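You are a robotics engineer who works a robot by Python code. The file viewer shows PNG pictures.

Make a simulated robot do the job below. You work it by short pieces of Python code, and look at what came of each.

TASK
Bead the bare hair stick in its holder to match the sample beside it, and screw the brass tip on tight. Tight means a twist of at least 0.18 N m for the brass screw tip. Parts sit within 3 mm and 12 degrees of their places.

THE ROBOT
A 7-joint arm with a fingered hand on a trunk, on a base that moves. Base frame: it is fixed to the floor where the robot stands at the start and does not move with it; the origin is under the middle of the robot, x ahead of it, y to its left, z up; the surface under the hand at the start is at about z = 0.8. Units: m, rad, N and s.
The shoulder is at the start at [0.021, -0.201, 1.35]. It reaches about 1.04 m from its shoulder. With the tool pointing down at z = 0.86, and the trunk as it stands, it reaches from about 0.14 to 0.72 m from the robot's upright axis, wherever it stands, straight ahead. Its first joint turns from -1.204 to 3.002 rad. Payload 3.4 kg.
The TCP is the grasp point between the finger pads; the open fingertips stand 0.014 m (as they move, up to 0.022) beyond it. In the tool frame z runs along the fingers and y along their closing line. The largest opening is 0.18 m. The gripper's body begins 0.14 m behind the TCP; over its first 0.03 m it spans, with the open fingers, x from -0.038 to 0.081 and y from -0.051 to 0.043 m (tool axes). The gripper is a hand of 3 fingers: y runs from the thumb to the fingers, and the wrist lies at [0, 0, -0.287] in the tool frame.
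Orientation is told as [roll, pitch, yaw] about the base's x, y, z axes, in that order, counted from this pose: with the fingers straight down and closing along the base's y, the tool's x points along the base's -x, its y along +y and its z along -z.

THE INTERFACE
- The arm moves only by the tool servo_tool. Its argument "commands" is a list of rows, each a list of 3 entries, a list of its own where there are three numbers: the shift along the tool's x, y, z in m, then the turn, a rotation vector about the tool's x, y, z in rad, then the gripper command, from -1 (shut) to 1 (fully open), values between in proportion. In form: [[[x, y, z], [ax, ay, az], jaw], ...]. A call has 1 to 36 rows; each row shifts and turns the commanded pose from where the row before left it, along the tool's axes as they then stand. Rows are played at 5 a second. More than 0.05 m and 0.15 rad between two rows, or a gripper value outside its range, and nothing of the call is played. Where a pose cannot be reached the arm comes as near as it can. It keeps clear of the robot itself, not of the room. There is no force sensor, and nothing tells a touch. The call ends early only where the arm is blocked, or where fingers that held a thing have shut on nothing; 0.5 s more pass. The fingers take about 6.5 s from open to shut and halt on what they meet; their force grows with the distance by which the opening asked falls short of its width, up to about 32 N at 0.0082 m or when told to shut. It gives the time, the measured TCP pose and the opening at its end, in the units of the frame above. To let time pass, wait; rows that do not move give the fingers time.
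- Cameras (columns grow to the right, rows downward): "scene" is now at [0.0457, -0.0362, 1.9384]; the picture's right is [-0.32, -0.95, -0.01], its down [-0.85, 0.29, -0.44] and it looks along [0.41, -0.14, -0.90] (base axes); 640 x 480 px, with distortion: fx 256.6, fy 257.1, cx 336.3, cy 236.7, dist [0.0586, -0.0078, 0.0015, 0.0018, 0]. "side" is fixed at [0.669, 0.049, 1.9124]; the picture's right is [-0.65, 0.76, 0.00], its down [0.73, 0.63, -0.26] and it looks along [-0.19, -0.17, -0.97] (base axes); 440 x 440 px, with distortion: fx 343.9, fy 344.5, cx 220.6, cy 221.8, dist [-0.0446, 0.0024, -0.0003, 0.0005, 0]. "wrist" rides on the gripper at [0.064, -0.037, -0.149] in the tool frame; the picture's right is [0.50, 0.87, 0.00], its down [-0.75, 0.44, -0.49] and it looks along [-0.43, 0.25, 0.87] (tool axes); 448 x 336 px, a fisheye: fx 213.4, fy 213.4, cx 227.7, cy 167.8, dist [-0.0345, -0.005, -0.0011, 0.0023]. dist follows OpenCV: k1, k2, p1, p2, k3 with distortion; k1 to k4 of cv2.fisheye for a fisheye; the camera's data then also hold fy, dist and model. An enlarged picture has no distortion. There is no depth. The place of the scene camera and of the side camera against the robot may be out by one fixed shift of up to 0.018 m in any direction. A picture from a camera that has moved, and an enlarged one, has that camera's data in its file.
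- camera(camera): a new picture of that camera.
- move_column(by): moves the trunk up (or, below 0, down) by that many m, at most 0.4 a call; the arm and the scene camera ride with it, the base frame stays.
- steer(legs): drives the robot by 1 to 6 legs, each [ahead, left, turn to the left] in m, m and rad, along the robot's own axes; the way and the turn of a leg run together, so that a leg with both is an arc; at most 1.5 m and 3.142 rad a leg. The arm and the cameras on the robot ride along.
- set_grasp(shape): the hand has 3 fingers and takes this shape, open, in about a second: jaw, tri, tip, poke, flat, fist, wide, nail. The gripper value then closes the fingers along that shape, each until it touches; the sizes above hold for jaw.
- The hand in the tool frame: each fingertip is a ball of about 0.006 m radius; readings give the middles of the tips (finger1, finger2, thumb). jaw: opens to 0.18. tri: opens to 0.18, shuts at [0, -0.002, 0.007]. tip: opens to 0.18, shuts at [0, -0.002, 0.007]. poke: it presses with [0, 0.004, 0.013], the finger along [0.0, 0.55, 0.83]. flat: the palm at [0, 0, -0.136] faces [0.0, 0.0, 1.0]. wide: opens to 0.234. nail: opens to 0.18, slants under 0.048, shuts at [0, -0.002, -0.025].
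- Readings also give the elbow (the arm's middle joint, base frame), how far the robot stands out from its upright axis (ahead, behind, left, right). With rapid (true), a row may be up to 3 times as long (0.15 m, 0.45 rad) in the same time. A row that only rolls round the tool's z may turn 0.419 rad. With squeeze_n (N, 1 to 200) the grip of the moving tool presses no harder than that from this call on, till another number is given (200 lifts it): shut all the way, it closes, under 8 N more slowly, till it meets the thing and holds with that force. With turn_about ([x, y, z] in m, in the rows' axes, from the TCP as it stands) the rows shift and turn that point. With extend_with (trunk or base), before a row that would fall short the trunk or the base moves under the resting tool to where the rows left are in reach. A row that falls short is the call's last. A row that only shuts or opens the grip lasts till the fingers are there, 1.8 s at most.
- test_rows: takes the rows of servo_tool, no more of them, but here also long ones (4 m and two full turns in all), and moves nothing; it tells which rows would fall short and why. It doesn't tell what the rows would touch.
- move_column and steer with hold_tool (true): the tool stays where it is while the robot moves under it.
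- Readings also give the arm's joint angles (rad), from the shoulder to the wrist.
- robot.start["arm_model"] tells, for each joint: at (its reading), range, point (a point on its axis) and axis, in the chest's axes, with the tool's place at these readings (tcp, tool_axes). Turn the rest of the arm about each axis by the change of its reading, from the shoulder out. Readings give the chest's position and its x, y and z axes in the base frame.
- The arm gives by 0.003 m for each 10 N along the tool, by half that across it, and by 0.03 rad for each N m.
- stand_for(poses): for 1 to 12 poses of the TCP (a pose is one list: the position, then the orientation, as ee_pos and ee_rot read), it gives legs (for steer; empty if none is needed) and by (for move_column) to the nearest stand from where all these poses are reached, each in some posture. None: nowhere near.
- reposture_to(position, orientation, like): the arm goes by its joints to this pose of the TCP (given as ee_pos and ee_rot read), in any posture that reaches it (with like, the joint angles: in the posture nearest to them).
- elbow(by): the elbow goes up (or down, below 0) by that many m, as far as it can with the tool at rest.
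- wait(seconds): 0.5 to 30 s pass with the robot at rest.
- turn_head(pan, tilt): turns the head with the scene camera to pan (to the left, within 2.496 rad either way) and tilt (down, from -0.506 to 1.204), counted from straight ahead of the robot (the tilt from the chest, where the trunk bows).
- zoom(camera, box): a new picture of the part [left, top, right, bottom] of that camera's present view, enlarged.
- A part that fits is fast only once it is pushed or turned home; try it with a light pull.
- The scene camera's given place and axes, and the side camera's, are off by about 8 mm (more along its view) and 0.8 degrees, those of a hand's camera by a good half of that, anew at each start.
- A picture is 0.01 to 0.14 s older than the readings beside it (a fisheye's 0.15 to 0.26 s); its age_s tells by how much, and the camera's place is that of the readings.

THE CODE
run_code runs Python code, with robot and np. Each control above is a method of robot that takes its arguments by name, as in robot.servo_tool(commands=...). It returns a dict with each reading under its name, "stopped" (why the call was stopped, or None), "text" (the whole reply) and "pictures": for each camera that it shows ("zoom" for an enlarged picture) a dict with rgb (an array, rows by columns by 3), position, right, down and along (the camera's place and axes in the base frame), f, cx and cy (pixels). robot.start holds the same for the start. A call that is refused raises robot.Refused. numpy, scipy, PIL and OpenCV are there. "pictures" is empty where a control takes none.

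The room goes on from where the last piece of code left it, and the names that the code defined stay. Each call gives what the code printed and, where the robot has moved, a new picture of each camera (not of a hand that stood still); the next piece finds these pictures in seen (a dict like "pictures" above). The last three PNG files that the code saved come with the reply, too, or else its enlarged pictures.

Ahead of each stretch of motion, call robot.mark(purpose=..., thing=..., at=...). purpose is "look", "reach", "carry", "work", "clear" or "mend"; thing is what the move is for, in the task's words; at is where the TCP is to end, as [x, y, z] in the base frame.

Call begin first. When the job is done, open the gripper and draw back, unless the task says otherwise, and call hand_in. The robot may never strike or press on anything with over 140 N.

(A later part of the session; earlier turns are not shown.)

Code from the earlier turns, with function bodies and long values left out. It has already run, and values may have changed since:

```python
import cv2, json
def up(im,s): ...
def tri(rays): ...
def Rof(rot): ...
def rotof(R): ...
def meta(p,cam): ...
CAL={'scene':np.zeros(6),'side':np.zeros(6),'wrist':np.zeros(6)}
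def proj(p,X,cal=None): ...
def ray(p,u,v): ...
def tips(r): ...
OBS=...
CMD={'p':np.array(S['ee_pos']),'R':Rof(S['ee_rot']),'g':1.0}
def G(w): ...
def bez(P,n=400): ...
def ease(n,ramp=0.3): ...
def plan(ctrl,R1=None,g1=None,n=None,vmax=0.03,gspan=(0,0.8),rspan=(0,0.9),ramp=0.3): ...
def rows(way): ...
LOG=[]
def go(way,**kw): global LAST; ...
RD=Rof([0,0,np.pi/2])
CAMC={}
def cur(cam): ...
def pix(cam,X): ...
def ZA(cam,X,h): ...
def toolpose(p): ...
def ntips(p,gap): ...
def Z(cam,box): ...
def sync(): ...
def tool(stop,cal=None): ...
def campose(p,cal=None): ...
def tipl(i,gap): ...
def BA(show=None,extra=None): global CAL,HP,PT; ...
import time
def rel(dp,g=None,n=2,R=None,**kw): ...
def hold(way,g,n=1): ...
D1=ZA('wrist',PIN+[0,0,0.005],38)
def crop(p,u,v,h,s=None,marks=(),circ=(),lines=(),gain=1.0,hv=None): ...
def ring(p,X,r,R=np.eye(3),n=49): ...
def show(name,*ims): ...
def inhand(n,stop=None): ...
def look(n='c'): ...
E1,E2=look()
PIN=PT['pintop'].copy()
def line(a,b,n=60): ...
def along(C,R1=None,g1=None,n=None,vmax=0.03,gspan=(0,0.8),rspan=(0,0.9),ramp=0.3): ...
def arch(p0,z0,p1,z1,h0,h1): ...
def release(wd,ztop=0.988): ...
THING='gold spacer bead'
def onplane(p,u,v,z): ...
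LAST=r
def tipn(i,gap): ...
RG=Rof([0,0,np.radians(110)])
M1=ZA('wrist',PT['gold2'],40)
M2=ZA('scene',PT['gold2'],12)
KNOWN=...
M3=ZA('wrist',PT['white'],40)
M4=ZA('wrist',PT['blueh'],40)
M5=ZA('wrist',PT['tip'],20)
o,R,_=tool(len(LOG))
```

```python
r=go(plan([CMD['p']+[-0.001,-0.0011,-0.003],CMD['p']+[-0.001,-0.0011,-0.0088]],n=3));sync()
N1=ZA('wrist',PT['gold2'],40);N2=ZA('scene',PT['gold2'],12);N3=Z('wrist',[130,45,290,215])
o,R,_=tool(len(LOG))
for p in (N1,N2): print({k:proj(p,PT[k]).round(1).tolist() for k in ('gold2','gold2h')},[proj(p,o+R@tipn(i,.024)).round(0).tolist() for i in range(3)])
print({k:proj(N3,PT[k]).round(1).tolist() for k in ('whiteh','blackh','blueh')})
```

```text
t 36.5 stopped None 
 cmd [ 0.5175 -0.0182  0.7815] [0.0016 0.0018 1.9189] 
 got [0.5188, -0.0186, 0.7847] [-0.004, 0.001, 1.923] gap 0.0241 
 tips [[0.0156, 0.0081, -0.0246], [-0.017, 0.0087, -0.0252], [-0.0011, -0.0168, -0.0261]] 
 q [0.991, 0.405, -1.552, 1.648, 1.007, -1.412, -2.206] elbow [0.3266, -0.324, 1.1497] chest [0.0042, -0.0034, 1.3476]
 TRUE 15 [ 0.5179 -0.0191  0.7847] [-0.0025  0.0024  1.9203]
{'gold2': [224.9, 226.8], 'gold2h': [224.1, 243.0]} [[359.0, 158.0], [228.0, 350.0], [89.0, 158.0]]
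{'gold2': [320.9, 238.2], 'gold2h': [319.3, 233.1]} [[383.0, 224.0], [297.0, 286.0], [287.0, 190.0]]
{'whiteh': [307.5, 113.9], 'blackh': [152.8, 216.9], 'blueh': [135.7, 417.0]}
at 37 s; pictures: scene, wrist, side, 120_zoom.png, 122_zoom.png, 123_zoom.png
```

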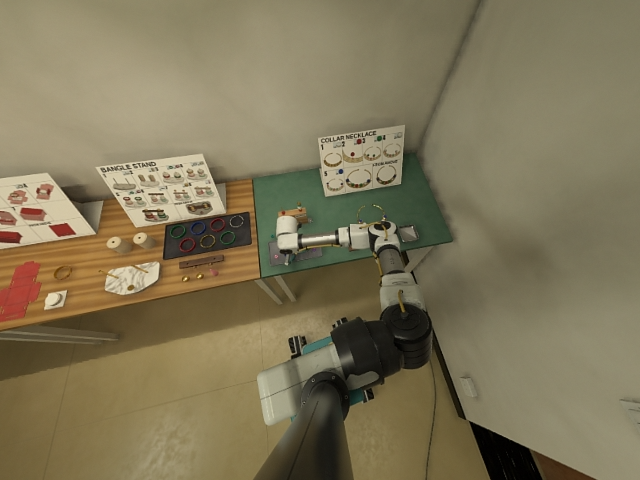

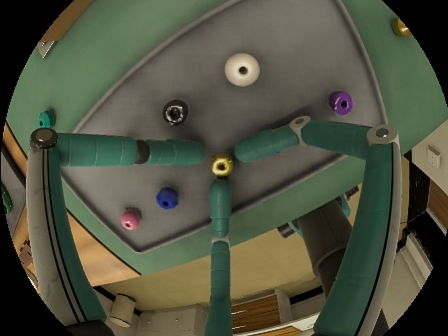

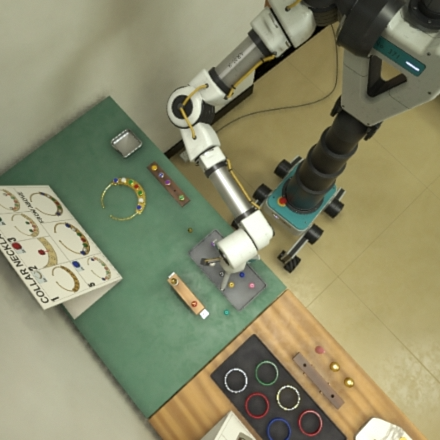

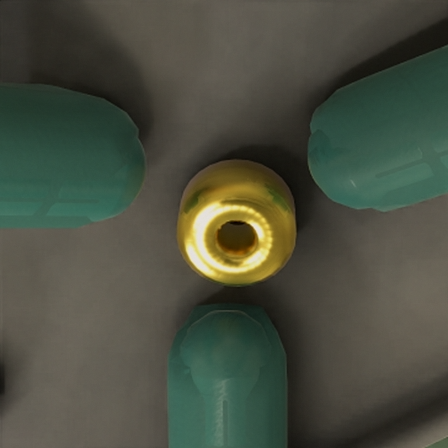

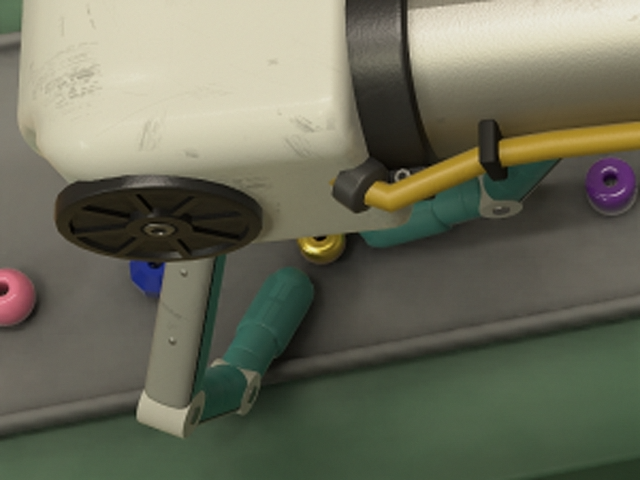

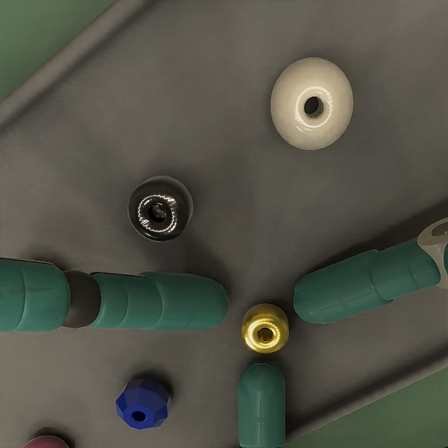

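```python
OBS['gold2']+=[(N1,237,222.5,1.5)];OBS['gold2h']+=[(N1,236.5,238,1.5)]
OBS['whiteh']+=[(N3,314.5,107,1)];OBS['blueh']+=[(N3,138.5,415,1)];OBS['blackh']+=[(N3,156.5,213,1.5)];OBS['pink']+=[(N2,6.5,296.5,1.5)]
KNOWN+=[(N1,360,156,tipn(0,.024),3),(N1,227,357,tipn(1,.024),3),(N2,381,227,tipn(0,.024),2),(N2,293,287,tipn(1,.024),2)]
BA(show=['gold2','gold2h','whiteh','blueh','blackh','yellowh'])
o,R,_=tool(len(LOG));print('tips middle',o+R@[0,0,-.025],PT['gold2']-(o+R@[0,0,-.025]))
print('yellow in tool',R.T@(PT['yellowh']-[0,0,.007]-o))
```

```text
cost 80.51307029193538 454
wrist [ 0.005   0.0048  0.0068 -0.0014  0.0006  0.002 ]
('t', 15) [ 0.      0.0015 -0.0003 -0.0001 -0.0001  0.0001]
('s', 15) [ 0.      0.0003 -0.    ]
gold2 [ 0.517  -0.0186  0.8082] [(-0.3, -0.2), (0.3, -0.1), (-0.0, 1.0), (0.4, -0.2), (0.1, 0.4), (0.5, 0.4), (-0.8, -0.6)]
gold2h [ 0.5171 -0.0186  0.8122] [(0.4, -0.3), (0.2, -0.2), (-0.5, 0.6), (0.3, -0.3), (-0.3, 0.1), (0.6, 0.5), (-0.8, -0.2)]
whiteh [ 0.5557 -0.0663  0.8203] [(0.4, 0.1), (-0.3, 0.3), (0.0, -0.1), (-0.3, 0.4), (0.5, -1.2), (-0.2, 0.8)]
blueh [0.5222 0.0291 0.8165] [(-0.4, -0.9), (0.4, -0.3), (0.4, -0.6), (0.4, -0.8), (-0.2, -1.8), (0.9, -0.2), (-1.0, 0.6), (0.2, 0.4)]
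blackh [ 0.5619 -0.0221  0.8157] [(1.8, 1.8), (-0.6, 1.4), (0.2, 1.2), (-0.5, 0.0), (0.4, 0.0)]
yellowh [0.5679 0.0228 0.818 ] [(-0.3, -0.3), (0.0, -0.1), (-0.6, -0.0), (0.7, -0.5)]
tips middle [ 0.5178 -0.0176  0.8093] [-0.0008 -0.0009 -0.0011]
yellow in tool [-0.0208 -0.0609 -0.0265]
at 37 s; pictures: none, as the robot has not moved
```

```python
p1=CMD['p']+[-0.0006,-0.0007,0]
r=go([(p1,CMD['R'],-1)]*3,squeeze_n=5);sync()
O1=ZA('wrist',PT['gold2'],36);O2=ZA('scene',PT['gold2'],12)
```

```text
t 38.1 stopped None 
 cmd [ 0.5173 -0.0198  0.7847] [-0.0025  0.0024  1.9203] 
 got [0.5187, -0.0207, 0.7849] [-0.004, 0.001, 1.921] gap 0.0122 
 tips [[0.0096, 0.007, -0.0258], [-0.0096, 0.0053, -0.0262], [0.0003, -0.011, -0.0261]] 
 q [0.99, 0.405, -1.552, 1.648, 1.007, -1.41, -2.206] elbow [0.3272, -0.3258, 1.1465] chest [0.0044, -0.0032, 1.3476]
 TRUE 16 [ 0.5169 -0.0181  0.7839] [-0.0025  0.0029  1.9214]
at 38 s; pictures: scene, wrist, side, 127_zoom.png, 129_zoom.png
```

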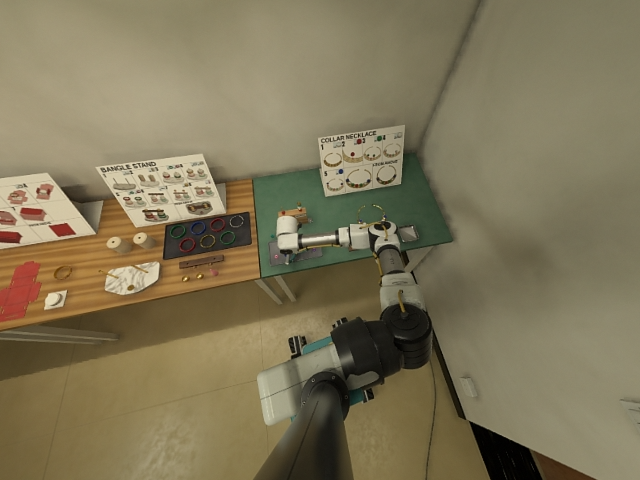

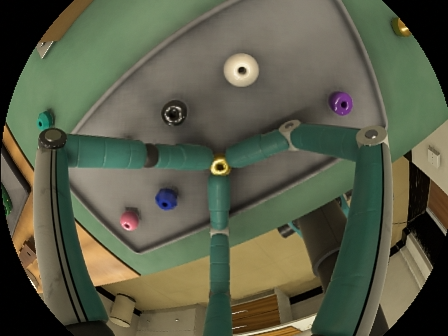

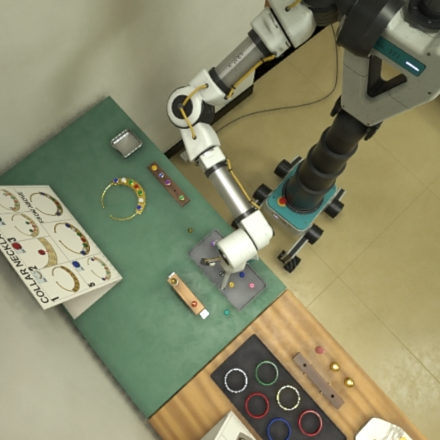

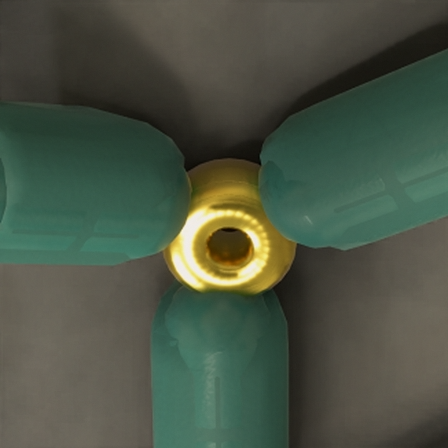

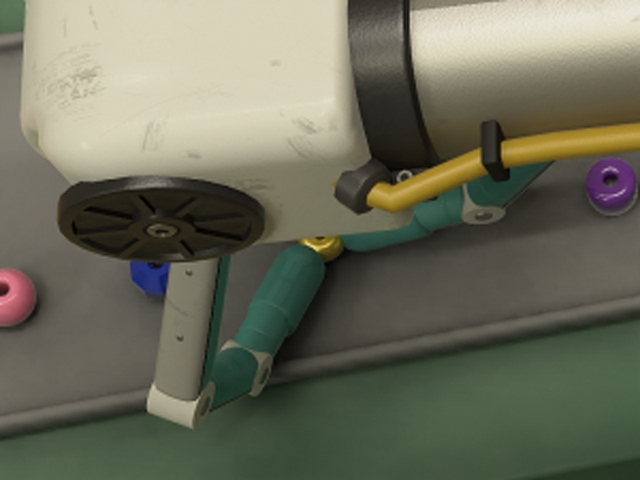

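```python
robot.mark(purpose='carry',thing=THING,at=[PIN[0],PIN[1],0.905])
r=go(rel([0,0,0.011],n=3));sync()
box=[184,128,256,200]
P1=Z('wrist',box);P2=ZA('scene',PT['gold2'],12)
def rew(p,q):
    s=q['f']/p['f'];M=np.array([[s,0,q['cx']-s*p['cx']],[0,s,q['cy']-s*p['cy']]]);return cv2.warpAffine(np.ascontiguousarray(p['rgb']),M,q['rgb'].shape[1::-1],flags=cv2.INTER_CUBIC)
show('m1',crop({'rgb':rew(O1,P1)},224,224,100,s=3),crop(P1,224,224,100,s=3));show('m2',P2['rgb'])
```

```text
t 39.1 stopped None 
 cmd [ 0.5169 -0.0181  0.7949] [-0.0025  0.0029  1.9214] 
 got [0.5172, -0.0215, 0.7942] [-0.001, 0.0, 1.92] gap 0.0122 
 tips [[0.0096, 0.007, -0.0258], [-0.01, 0.0058, -0.025], [0.0, -0.0108, -0.0265]] 
 q [0.998, 0.415, -1.545, 1.674, 1.018, -1.428, -2.197] elbow [0.3281, -0.3271, 1.15] chest [0.0056, -0.0029, 1.3495]
 TRUE 17 [ 0.5165 -0.0204  0.7913] [0.0004 0.0004 1.9191]
at 39 s; pictures: scene, wrist, side, m1.png, m2.png
```

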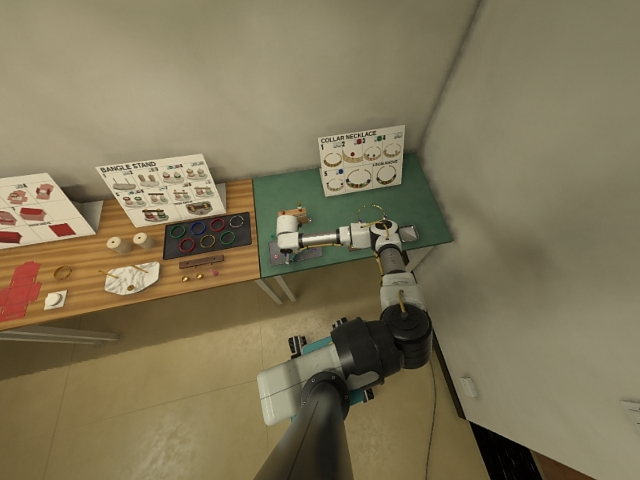

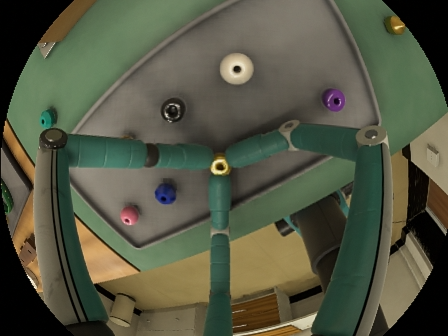

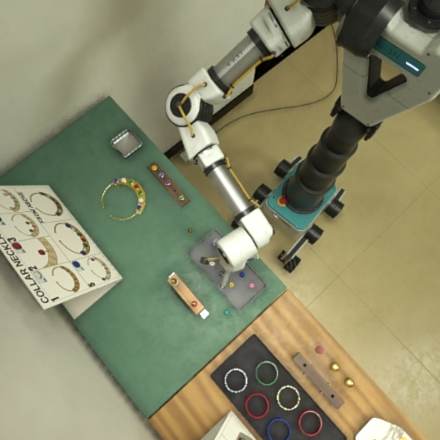

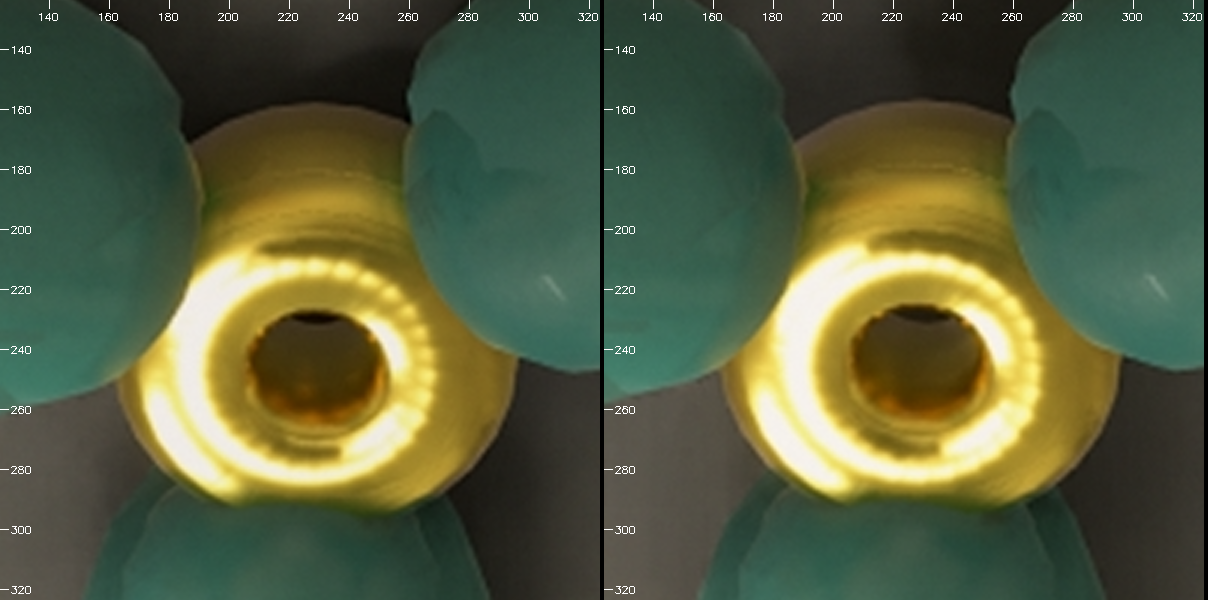

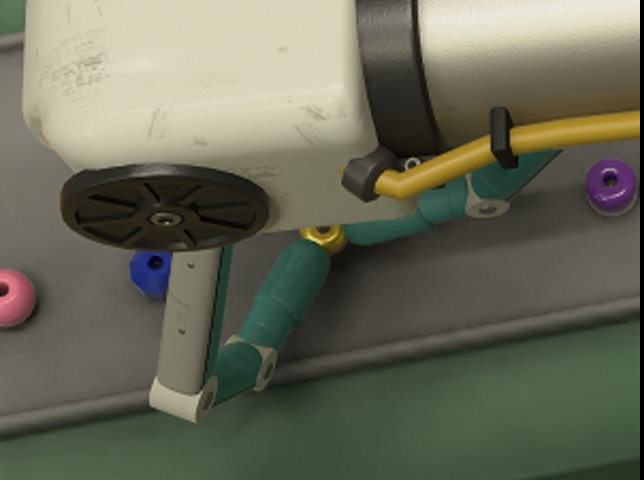

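```python
PIN=PT['pintop'].copy();print(PIN)
HP={'c':np.array([0,0,-0.025]),'h':np.array([0,0,-0.029])}
tg=np.r_[PIN[:2],0.951]
C=arch(CMD['p'],0.82,tg,0.962,0.99,1.04)
print([ (c_[[0,2]]).round(3).tolist() for c_ in C[60:460:40]])
r=go(along(C,RD,n=18,rspan=(0.1,0.7),ramp=0.4));sync()
J1,J2=look()
```

```text
[ 0.6857 -0.0186  0.9662]
[[0.517, 0.82], [0.521, 0.868], [0.534, 0.908], [0.553, 0.941], [0.576, 0.966], [0.601, 0.984], [0.626, 0.995], [0.65, 0.998], [0.668, 0.993], [0.681, 0.981]]
t 43.1 stopped None 
 cmd [ 0.6857 -0.0186  0.951 ] [0.     0.     1.5708] 
 got [0.6889, -0.0191, 0.9532] [-0.003, 0.005, 1.577] gap 0.011 
 tips [[0.0096, 0.007, -0.0258], [-0.0102, 0.005, -0.0253], [0.0008, -0.0104, -0.0265]] 
 q [1.279, 0.182, -1.351, 1.141, 1.23, -1.595, -2.225] elbow [0.3893, -0.2396, 1.2426] chest [0.0072, -0.0037, 1.349]
 TRUE 18 [ 0.6868 -0.0171  0.9526] [-0.0018  0.0024  1.5768]
{'pintop': [225.1, 260.8], 'pinbase': [232.0, 93.6], 'c1': [65.3, 148.9]} {'c': [207.0, 315.1], 'h': [205.8, 333.6]} 1283.2
{'pintop': [310.0, 221.2], 'pinbase': [346.2, 327.2], 'c1': [257.8, 305.0]} {'c': [295.9, 197.7], 'h': [293.2, 189.9]} 4141.0
at 43 s; pictures: scene, wrist, side, m1.png
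```

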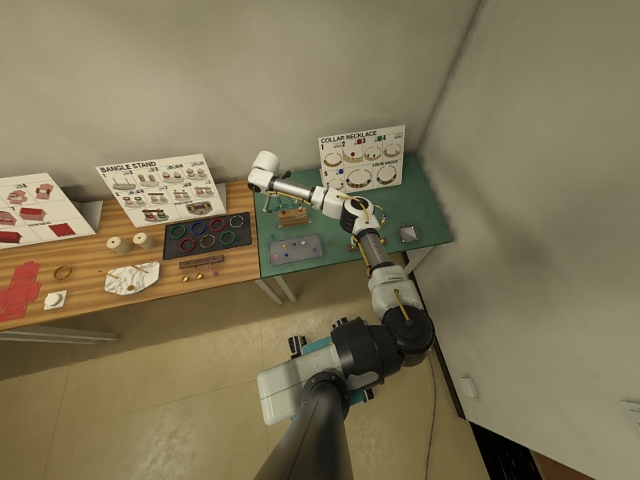

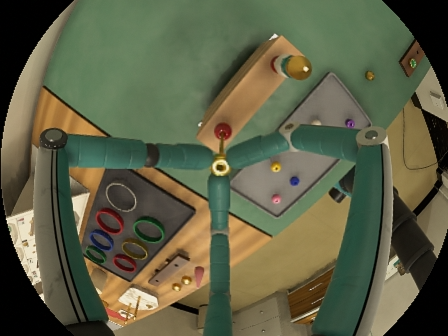

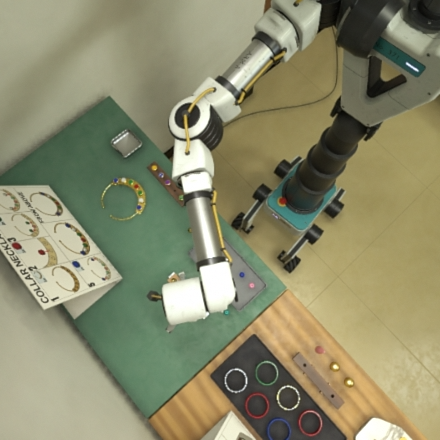

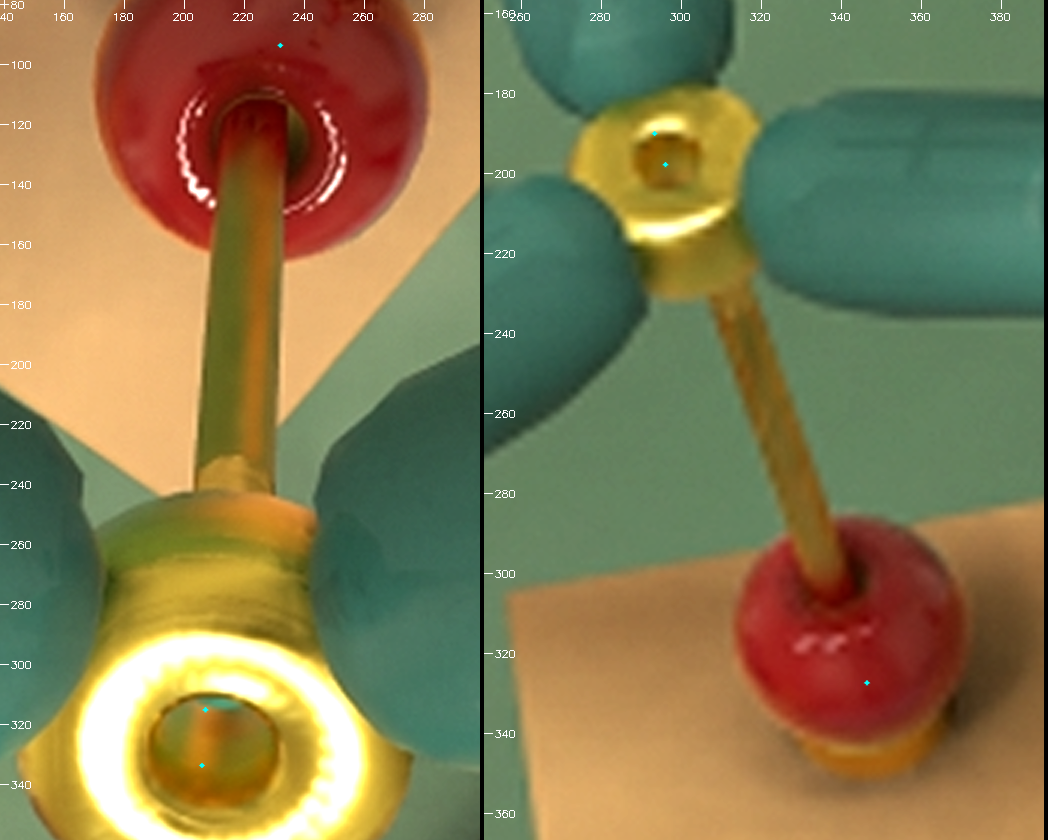

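```python
def marks():
    a_=ZA('wrist',PT['sampletop'],30);b_=ZA('wrist',PT['c1'],30)
    out={}
    # the flat top of the sample's tip is a bright dot
    ims=[]
    for p,k in ((a_,'sampletop'),(b_,'c1')):
        q=proj(p,PT[k]);ims.append(crop(p,*q,40,s=6,marks=[q]));print(k,q)
    show('m2',*ims);return a_,b_
J3,J4=marks()
show('m1',crop(J1,210,310,80,s=4,marks=[(210,329),(210,310.5)]))
```

```text
sampletop [191.2335 257.7957]
c1 [232.8543 234.7527]
at 43 s; pictures: m2.png, m1.png
```

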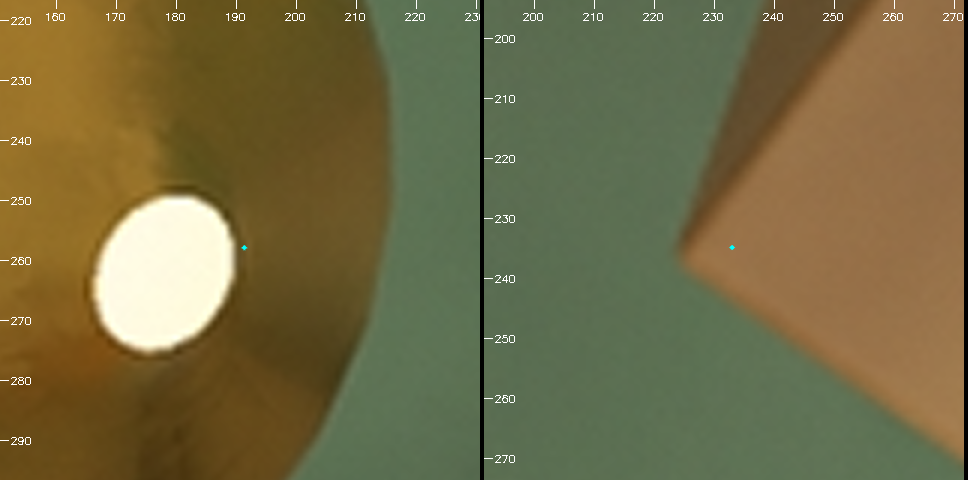

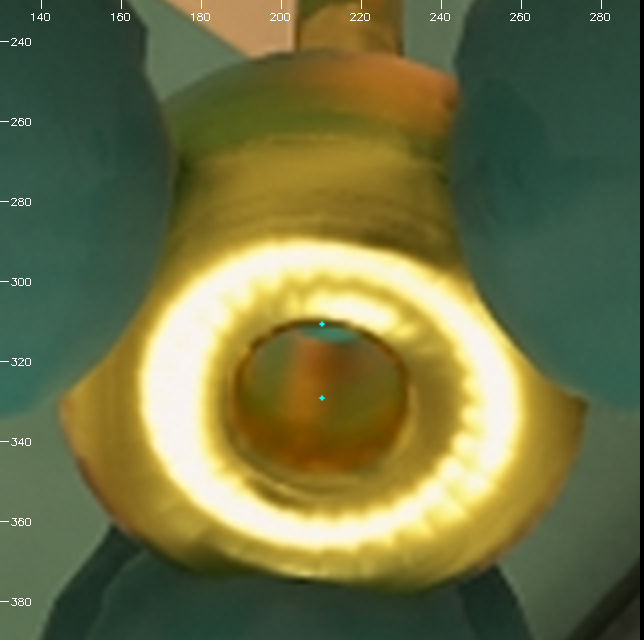

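```python
LINES=[(D1,215.7,210,1),(E1,224,205,1),(J1,216.7,240,1),(J1,223,130,1),(J2,313.5,232,.6),(J2,336,298,.6)]
def pinlines(cal,P,H):
    r=[]
    for p,u,v,sg in LINES:
        a_=proj(p,P['pintop'],cal);b_=proj(p,P['pinbase'],cal);t=(b_-a_)/np.linalg.norm(b_-a_)
        r.append(((u-a_[0])*t[1]-(v-a_[1])*t[0])/sg)
    return r
OBS['sampletop']+=[(J3,178,262,1.5)];OBS['c1']+=[(J4,223,236.5,1.5),(J2,256.3,305.5)]
HOBS={'c':[(J1,210,310.5,1),(J2,298,204.5,1.2)],'h':[(J1,210,329,1),(J2,296.3,196.5,.7)]}
def solve():
    BA(show=['pintop'],extra=pinlines);print('lines',np.round(pinlines(CAL,PT,HP),1))
    for k in HP: print(k,'- pintop (mm)',(inhand(k)-PT['pintop'])*1000)
solve()
```

```text
cost 84.37916591966868 489
wrist [ 0.0049  0.0048  0.0067 -0.0013  0.0009  0.0019]
('t', 18) [-0.0007 -0.0006  0.0002 -0.0005  0.0005  0.0002]
('s', 18) [-0.0001 -0.0001 -0.0001]
pintop [ 0.6858 -0.0185  0.966 ] [(-0.7, -1.1), (0.1, -0.6), (0.3, -0.2), (-0.1, -0.0), (0.5, -0.9), (-0.3, 0.2)]
in hand c [-0.0005  0.0005 -0.0227] [(-0.2, 0.1), (0.7, 0.2)]
in hand h [-0.0004  0.0006 -0.0269] [(-0.1, 0.0), (0.1, 0.0)]
lines [ 0.1  0.1  0.1 -0.1  0.4  0.2]
c - pintop (mm) [-0.2803  1.3244  9.5059]
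h - pintop (mm) [-0.3519  1.1932 13.7482]
at 43 s; pictures: none, as the robot has not moved
```

```python
nrm=lambda p,u,v:np.array([(u-p['cx'])/p['f'],(v-p['cy'])/p['f']])*140
print('hole in wrist view (mm):',nrm(O1,230,248),nrm(P1,229,245),nrm(J1,210,329))
r=go(rel([0.00025,-0.0014,-0.0035],n=2));sync()
def look(n='c'):
    E1=ZA('wrist',inhand(n)+[0,0,-0.008],36);E2=ZA('scene',PIN+[0,0,-0.01],12)
    for p in (E1,E2): print({k:proj(p,PT[k]).round(1).tolist() for k in ('pintop','pinbase','c1')},{k:proj(p,inhand(k)).round(1).tolist() for k in HP},p['f'])
    show('m1',crop(E1,*proj(E1,inhand(n))+[0,-50],80,hv=140,s=3,marks=[proj(E1,inhand(k)) for k in HP],gain=1.2),crop(E2,*(proj(E2,inhand(n))+proj(E2,PT['pinbase']))/2-[6,0],70,hv=105,s=4,marks=[proj(E2,inhand(k)) for k in HP],gain=1.3))
    return E1,E2
Q1,Q2=look();Q3,Q4=marks()
```

```text
hole in wrist view (mm): [-4.6028 -0.0217] [-4.7111 -0.3466] [-4.7678 -0.0982]
t 43.8 stopped None 
 cmd [ 0.687  -0.0185  0.9491] [-0.0018  0.0024  1.5768] 
 got [0.6887, -0.0192, 0.9505] [-0.003, 0.005, 1.577] gap 0.011 
 tips [[0.0096, 0.007, -0.0258], [-0.0102, 0.005, -0.0253], [0.0008, -0.0104, -0.0265]] 
 q [1.276, 0.183, -1.353, 1.141, 1.229, -1.592, -2.225] elbow [0.3929, -0.241, 1.2425] chest [0.0071, -0.0038, 1.349]
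 TRUE 19 [ 0.6865 -0.0179  0.9488] [-0.0021  0.0026  1.5765]
{'pintop': [230.0, 230.1], 'pinbase': [239.2, 54.7], 'c1': [68.8, 110.9]} {'c': [222.5, 260.4], 'h': [222.6, 278.9]} 1290.3
{'pintop': [309.8, 221.1], 'pinbase': [346.2, 327.2], 'c1': [257.3, 305.1]} {'c': [302.2, 211.4], 'h': [299.9, 203.3]} 4141.0
sampletop [188.4059 260.9819]
c1 [237.954 235.199]
at 44 s; pictures: scene, wrist, side, m1.png, m2.png
```

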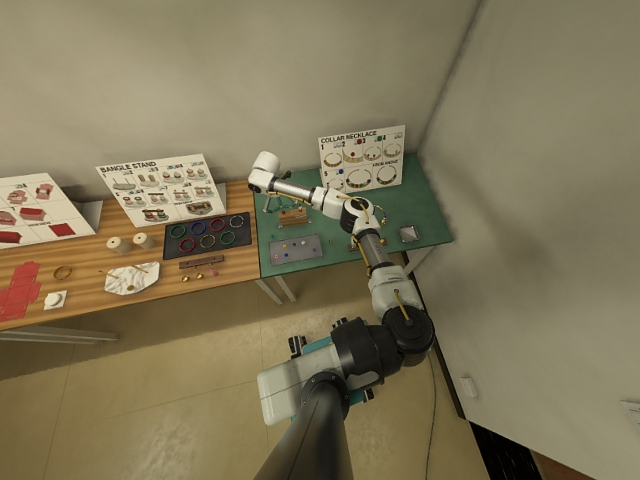

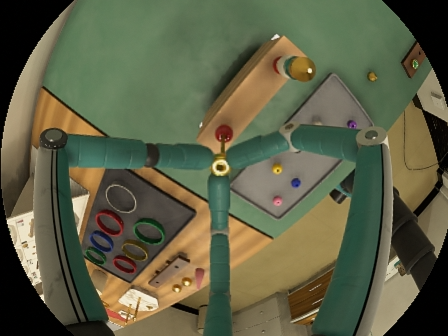

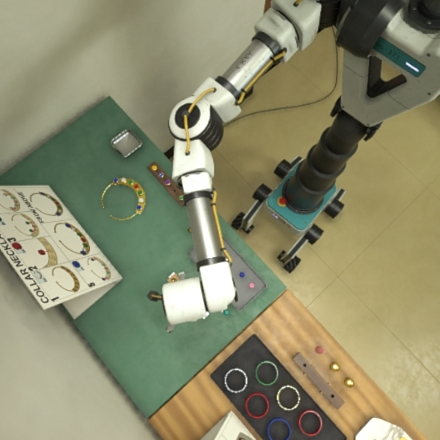

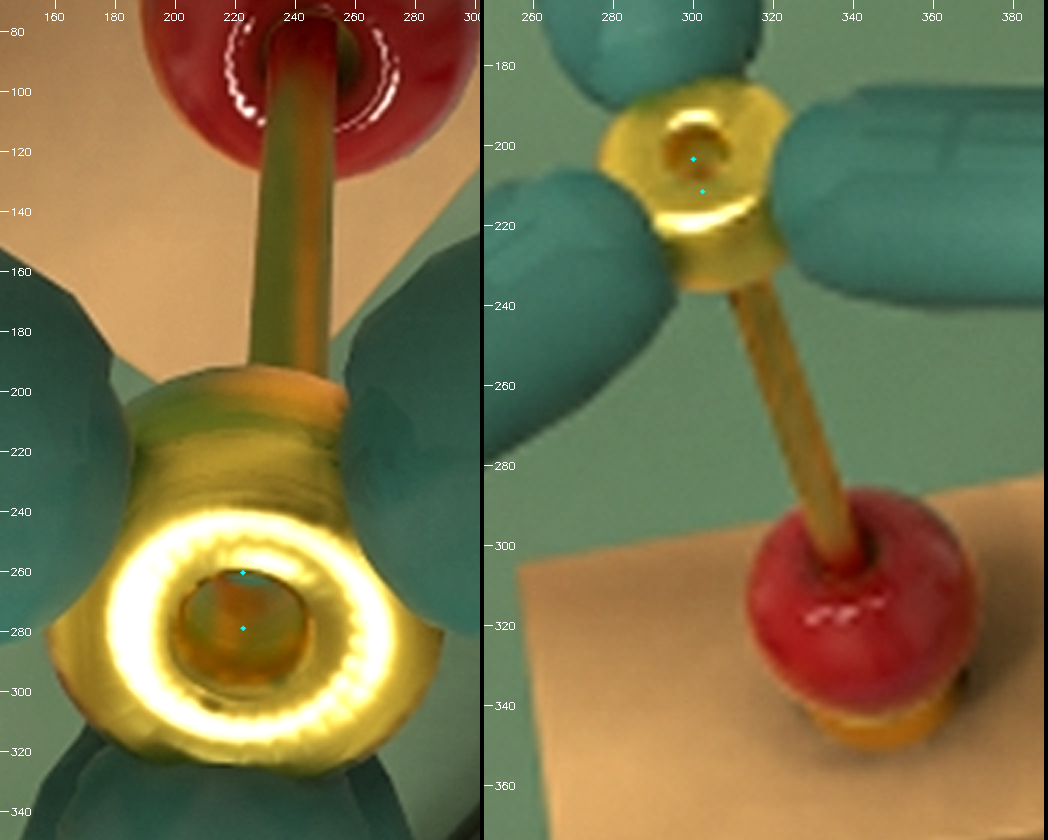

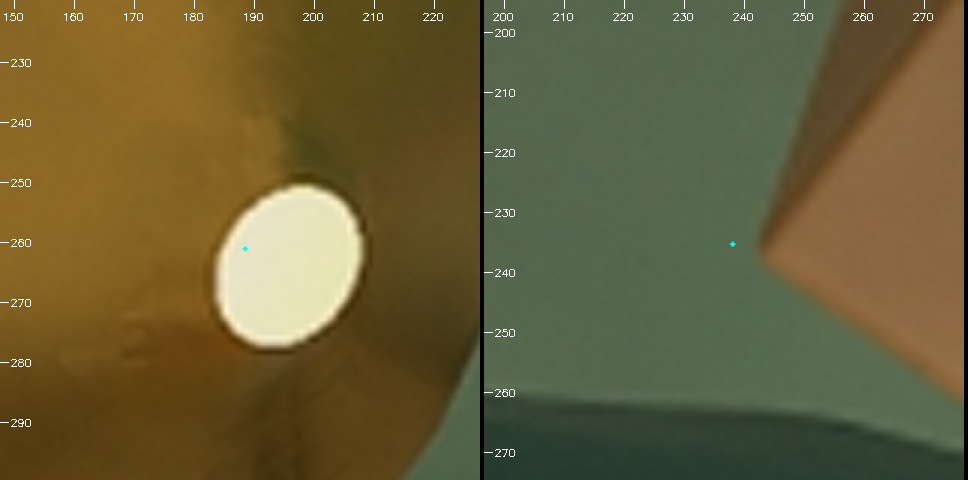

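```python
LINES+=[(Q1,237.7,188,1),(Q1,242,90,1),(Q2,314.8,238,.6),(Q2,336,298,.6)]
OBS['sampletop']+=[(Q3,196,264,1.5)];OBS['c1']+=[(Q4,241.5,237,1.5),(Q2,255.8,305.5)]
HOBS['c']+=[(Q1,222.7,260.5,1),(Q2,302.5,210,1.2)];HOBS['h']+=[(Q1,222.5,279,1),(Q2,300.5,202,.7)]
solve()
```

```text
cost 87.19455554513962 516
wrist [ 0.005   0.0047  0.0068 -0.0016  0.0006  0.0016]
('t', 19) [ 0.0006  0.     -0.0004  0.0008  0.0001  0.0001]
('s', 19) [ 0.0001 -0.0001  0.    ]
pintop [ 0.6857 -0.0185  0.9662] [(-0.6, -1.0), (0.2, -0.6), (0.4, -0.1), (-0.1, 0.1), (0.6, -0.7), (-0.2, 0.2)]
in hand c [-0.0004  0.0005 -0.023 ] [(-0.0, 0.1), (1.0, 0.0), (-0.1, -0.1), (-0.5, 0.1)]
in hand h [-0.0002  0.0006 -0.0272] [(-0.0, -0.0), (0.4, -0.1), (0.2, -0.1), (-0.7, 0.0)]
lines [ 0.1  0.1  0.1 -0.   0.6  0.4 -0.4 -0.1 -0.8  0.2]
c - pintop (mm) [0.8788 0.9836 5.2014]
h - pintop (mm) [0.8103 0.8467 9.4193]
at 44 s; pictures: none, as the robot has not moved
```

```python
r=go(rel([-0.0009,-0.0010,0],n=1));sync()
Q1,Q2=look();Q3,Q4=marks()
```

```text
t 44.3 stopped None 
 cmd [ 0.6856 -0.0189  0.9488] [-0.0021  0.0026  1.5765] 
 got [0.6859, -0.0205, 0.95] [-0.003, 0.002, 1.577] gap 0.011 
 tips [[0.0096, 0.007, -0.0258], [-0.0102, 0.005, -0.0253], [0.0008, -0.0104, -0.0265]] 
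 q [1.274, 0.188, -1.351, 1.15, 1.229, -1.593, -2.224] elbow [0.3928, -0.2414, 1.2415] chest [0.007, -0.004, 1.349]
 TRUE 20 [ 0.6854 -0.0211  0.9489] [-0.0028  0.0042  1.5772]
{'pintop': [208.2, 247.5], 'pinbase': [223.2, 68.8], 'c1': [53.8, 123.9]} {'c': [222.6, 260.4], 'h': [222.7, 278.9]} 1290.3
{'pintop': [309.2, 221.1], 'pinbase': [345.6, 327.1], 'c1': [256.6, 305.0]} {'c': [313.8, 210.4], 'h': [311.6, 202.3]} 4141.0
sampletop [195.1462 259.4252]
c1 [234.9178 235.9599]
at 44 s; pictures: scene, wrist, side, m1.png, m2.png
```

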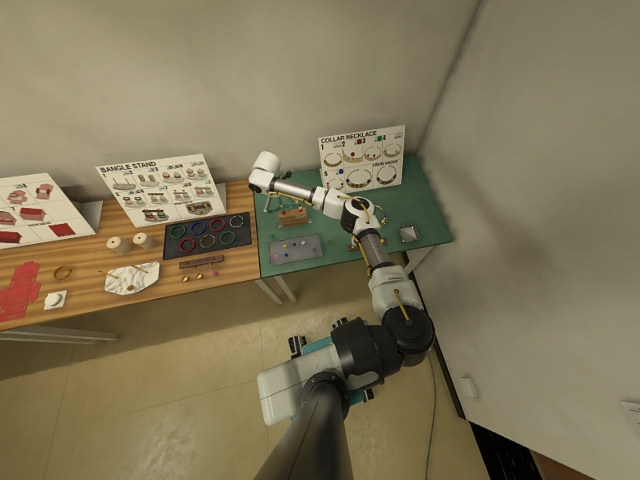

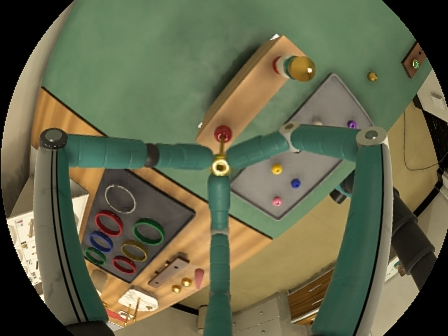

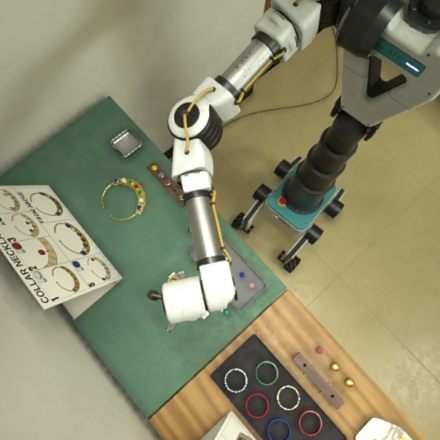

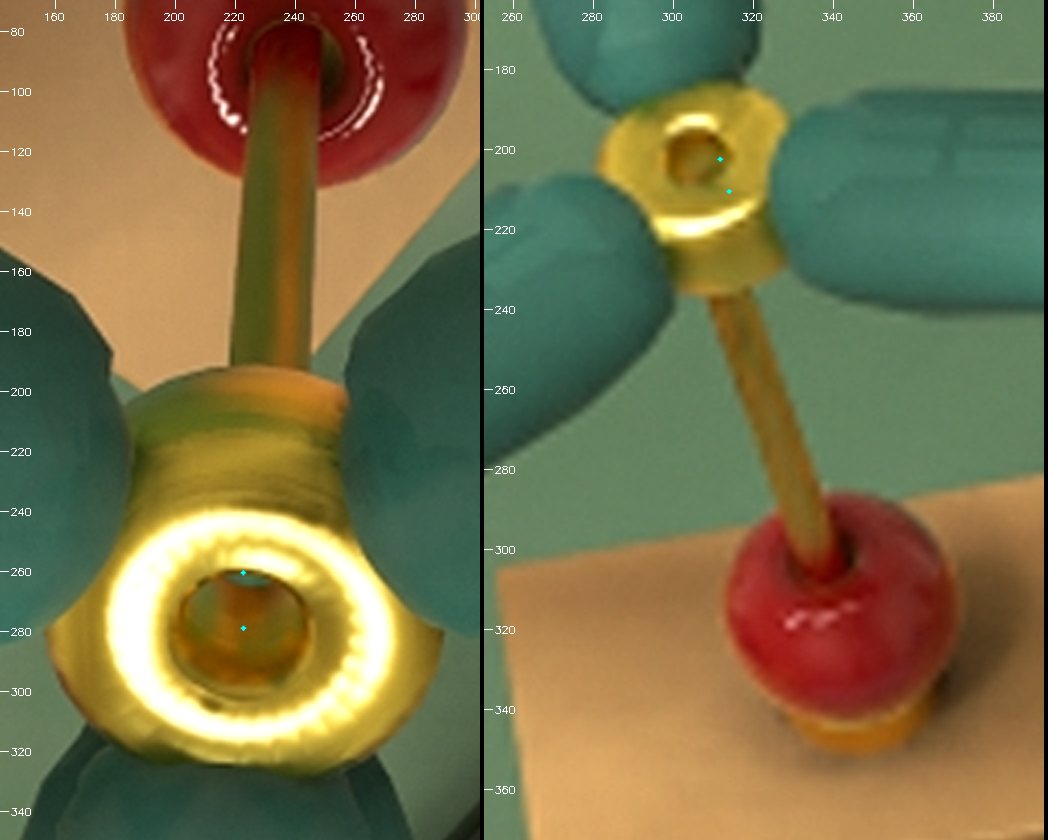

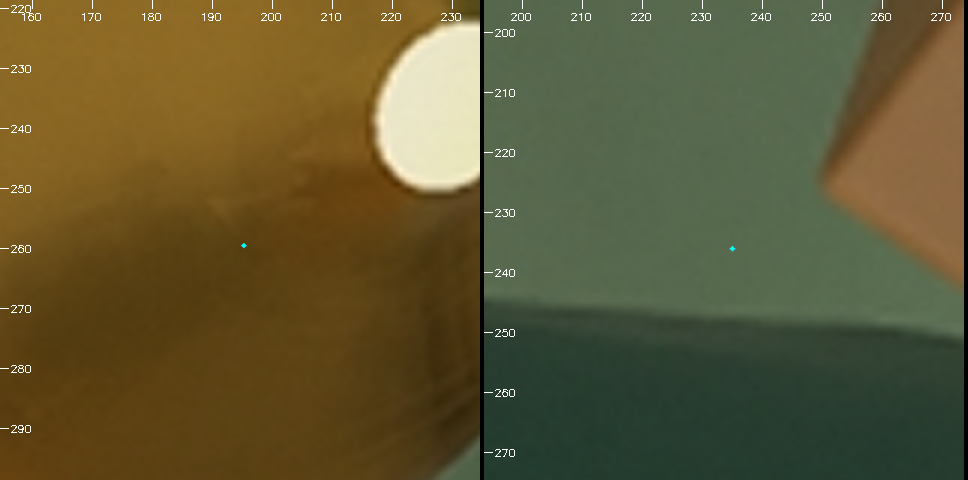

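```python
LINES+=[(Q1,231.7,188,1),(Q1,236.7,90,1),(Q2,314.5,238,.6),(Q2,335.7,298,.6)]
OBS['sampletop']+=[(Q3,229.5,236.5,1.5)];OBS['c1']+=[(Q4,248.5,225.5,1.5),(Q2,255.5,305.5)]
HOBS['c']+=[(Q1,222.7,260.5,1),(Q2,307.7,210,1.2)];HOBS['h']+=[(Q1,222.5,279,1),(Q2,305.8,202,.7)]
solve()
def direct(pw,hw,lw,ps,hs,ls):
    A=[];b_=[]
    for p,h,l in ((pw,hw,lw),(ps,hs,ls)):
        o,dl=ray(p,*l);n=np.cross(dl,[0,0,1]);n/=np.linalg.norm(n)
        _,dh=ray(p,*h);A.append(n[:2]);b_.append(n@dh*np.linalg.norm(inhand('c')-o))
    print('normals',np.round(A,2).tolist(),'lateral mm',np.round(np.array(b_)*1000,2))
    return np.linalg.solve(A,b_)*1000
print(direct(Q1,(222.5,279),(231.7,188),Q2,(305.8,202),(314.5,238)))
```

```text
cost 106.79524401022249 543
wrist [ 0.005   0.0047  0.0069 -0.0018  0.0002  0.0017]
('t', 20) [ 0.001   0.0023 -0.0009  0.0011  0.0005 -0.0001]
('s', 20) [0.     0.0001 0.    ]
pintop [ 0.6855 -0.0187  0.9664] [(-0.6, -0.8), (0.3, -0.6), (0.5, 0.1), (-0.0, 0.2), (0.8, -0.5), (-0.1, 0.4)]
in hand c [-0.0001  0.0004 -0.0234] [(0.0, 0.1), (1.5, -0.3), (0.0, -0.1), (0.1, -0.2), (0.0, -0.1), (-2.2, 0.5)]
in hand h [ 0.      0.0005 -0.0276] [(0.0, -0.0), (0.9, -0.4), (0.2, -0.1), (-0.2, -0.3), (0.2, -0.1), (-2.5, 0.5)]
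lines [ 0.2  0.1  0.1  0.   1.   0.8 -0.4 -0.1 -0.4  0.6 -0.5 -0.1 -1.5 -0.5]
c - pintop (mm) [0.4714 0.1348 5.0264]
h - pintop (mm) [0.4046 0.0073 9.2204]
normals [[0.89, 0.45], [0.03, -1.0]] lateral mm [0.46 0.94]
[ 0.9808 -0.9153]
at 44 s; pictures: none, as the robot has not moved
```

```python
def drop(stop):
    global LINES,KNOWN
    for k in OBS: OBS[k]=[o for o in OBS[k] if o[0]['stop']!=stop]
    for k in HOBS: HOBS[k]=[o for o in HOBS[k] if o[0]['stop']!=stop]
    LINES=[o for o in LINES if o[0]['stop']!=stop];KNOWN=[o for o in KNOWN if o[0]['stop']!=stop]
    for k in (('t',stop),('s',stop),'_c'): CAL.pop(k,None)
drop(20);drop(19)
time.sleep(0.6);CAMC.clear();sync()
Q1,Q2=look();Q3,Q4=marks();print(Q1['age_s'],Q2['age_s'])
```

```text
TRUE 20 [ 0.6854 -0.0211  0.9489] [-0.0028  0.0042  1.5772]
{'pintop': [210.4, 247.7], 'pinbase': [224.9, 68.4], 'c1': [54.8, 123.2]} {'c': [222.7, 260.4], 'h': [222.7, 278.9]} 1290.3
{'pintop': [309.3, 221.3], 'pinbase': [345.7, 327.3], 'c1': [256.5, 305.0]} {'c': [313.5, 209.6], 'h': [311.3, 201.5]} 4141.0
sampletop [193.46   257.8544]
c1 [236.0485 235.1481]
0.225 0.046
at 44 s; pictures: m1.png, m2.png
```

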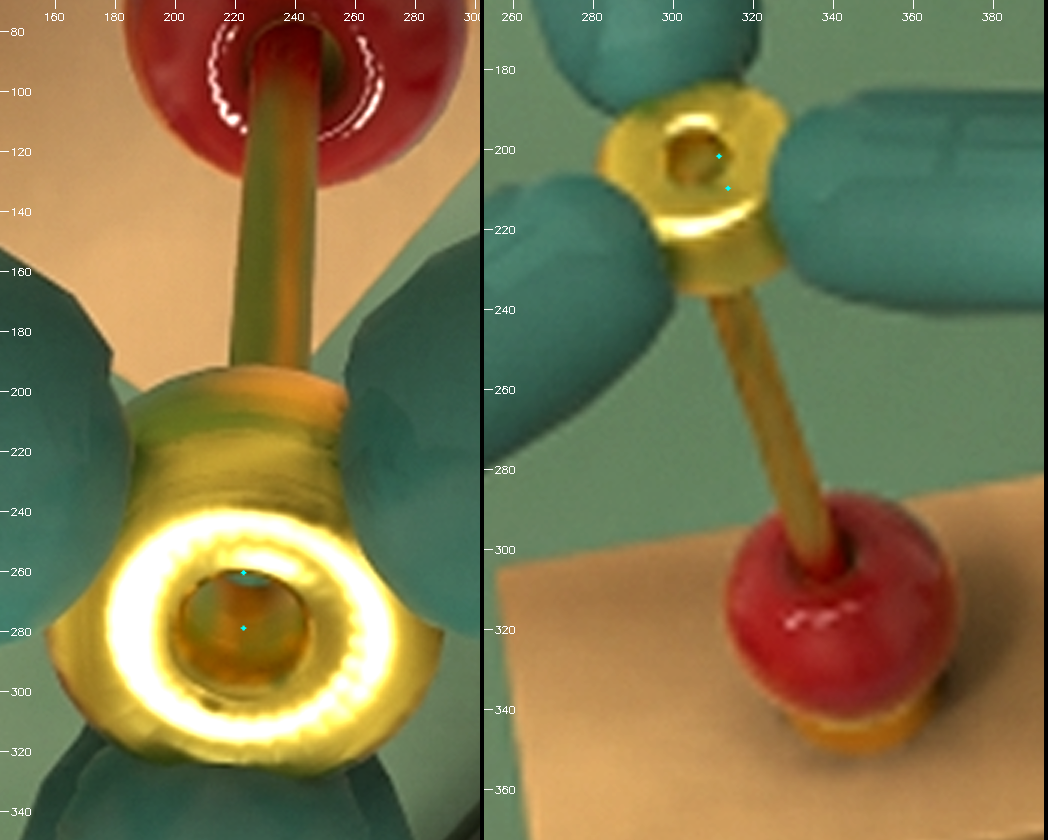

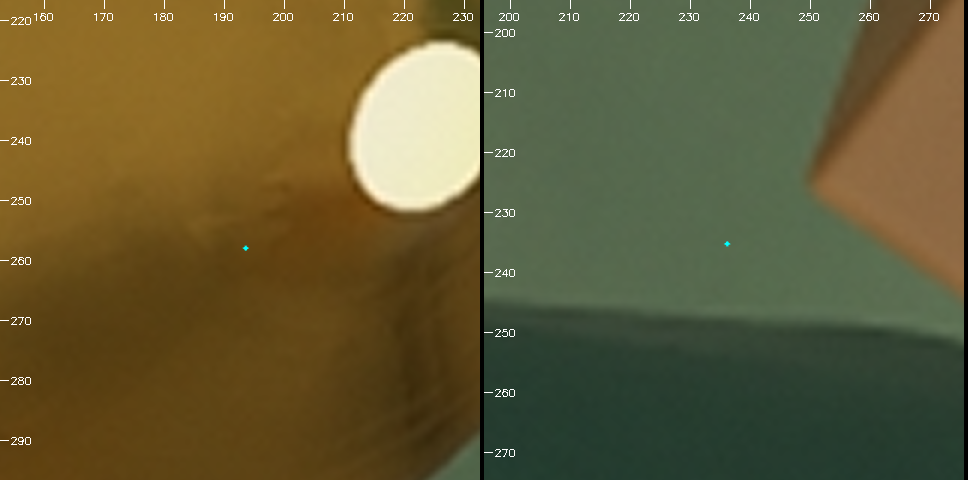

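```python
def rest(t=0.5):
    global LAST
    r=robot.wait(seconds=t);LAST=r;LOG.append(({},r));print(r['time'],r['ee_pos'],r['ee_rot'],r['finger_gap'])
rest();sync()
Q1,Q2=look();Q3,Q4=marks();print(Q1['age_s'],Q2['age_s'])
```

```text
44.8 [0.6859, -0.0205, 0.9499] [-0.002, 0.004, 1.576] 0.0106
 TRUE 21 [ 0.6854 -0.0211  0.9489] [-0.0021  0.0042  1.5769]
{'pintop': [210.7, 248.1], 'pinbase': [224.9, 68.5], 'c1': [54.7, 123.5]} {'c': [222.7, 260.4], 'h': [222.7, 278.9]} 1290.3
{'pintop': [309.8, 221.5], 'pinbase': [346.1, 327.4], 'c1': [256.9, 305.1]} {'c': [314.0, 209.7], 'h': [311.7, 201.7]} 4141.0
sampletop [193.8569 257.9053]
c1 [235.9013 235.4371]
0.236 0.023
at 45 s; pictures: scene, wrist, side, m1.png, m2.png
```

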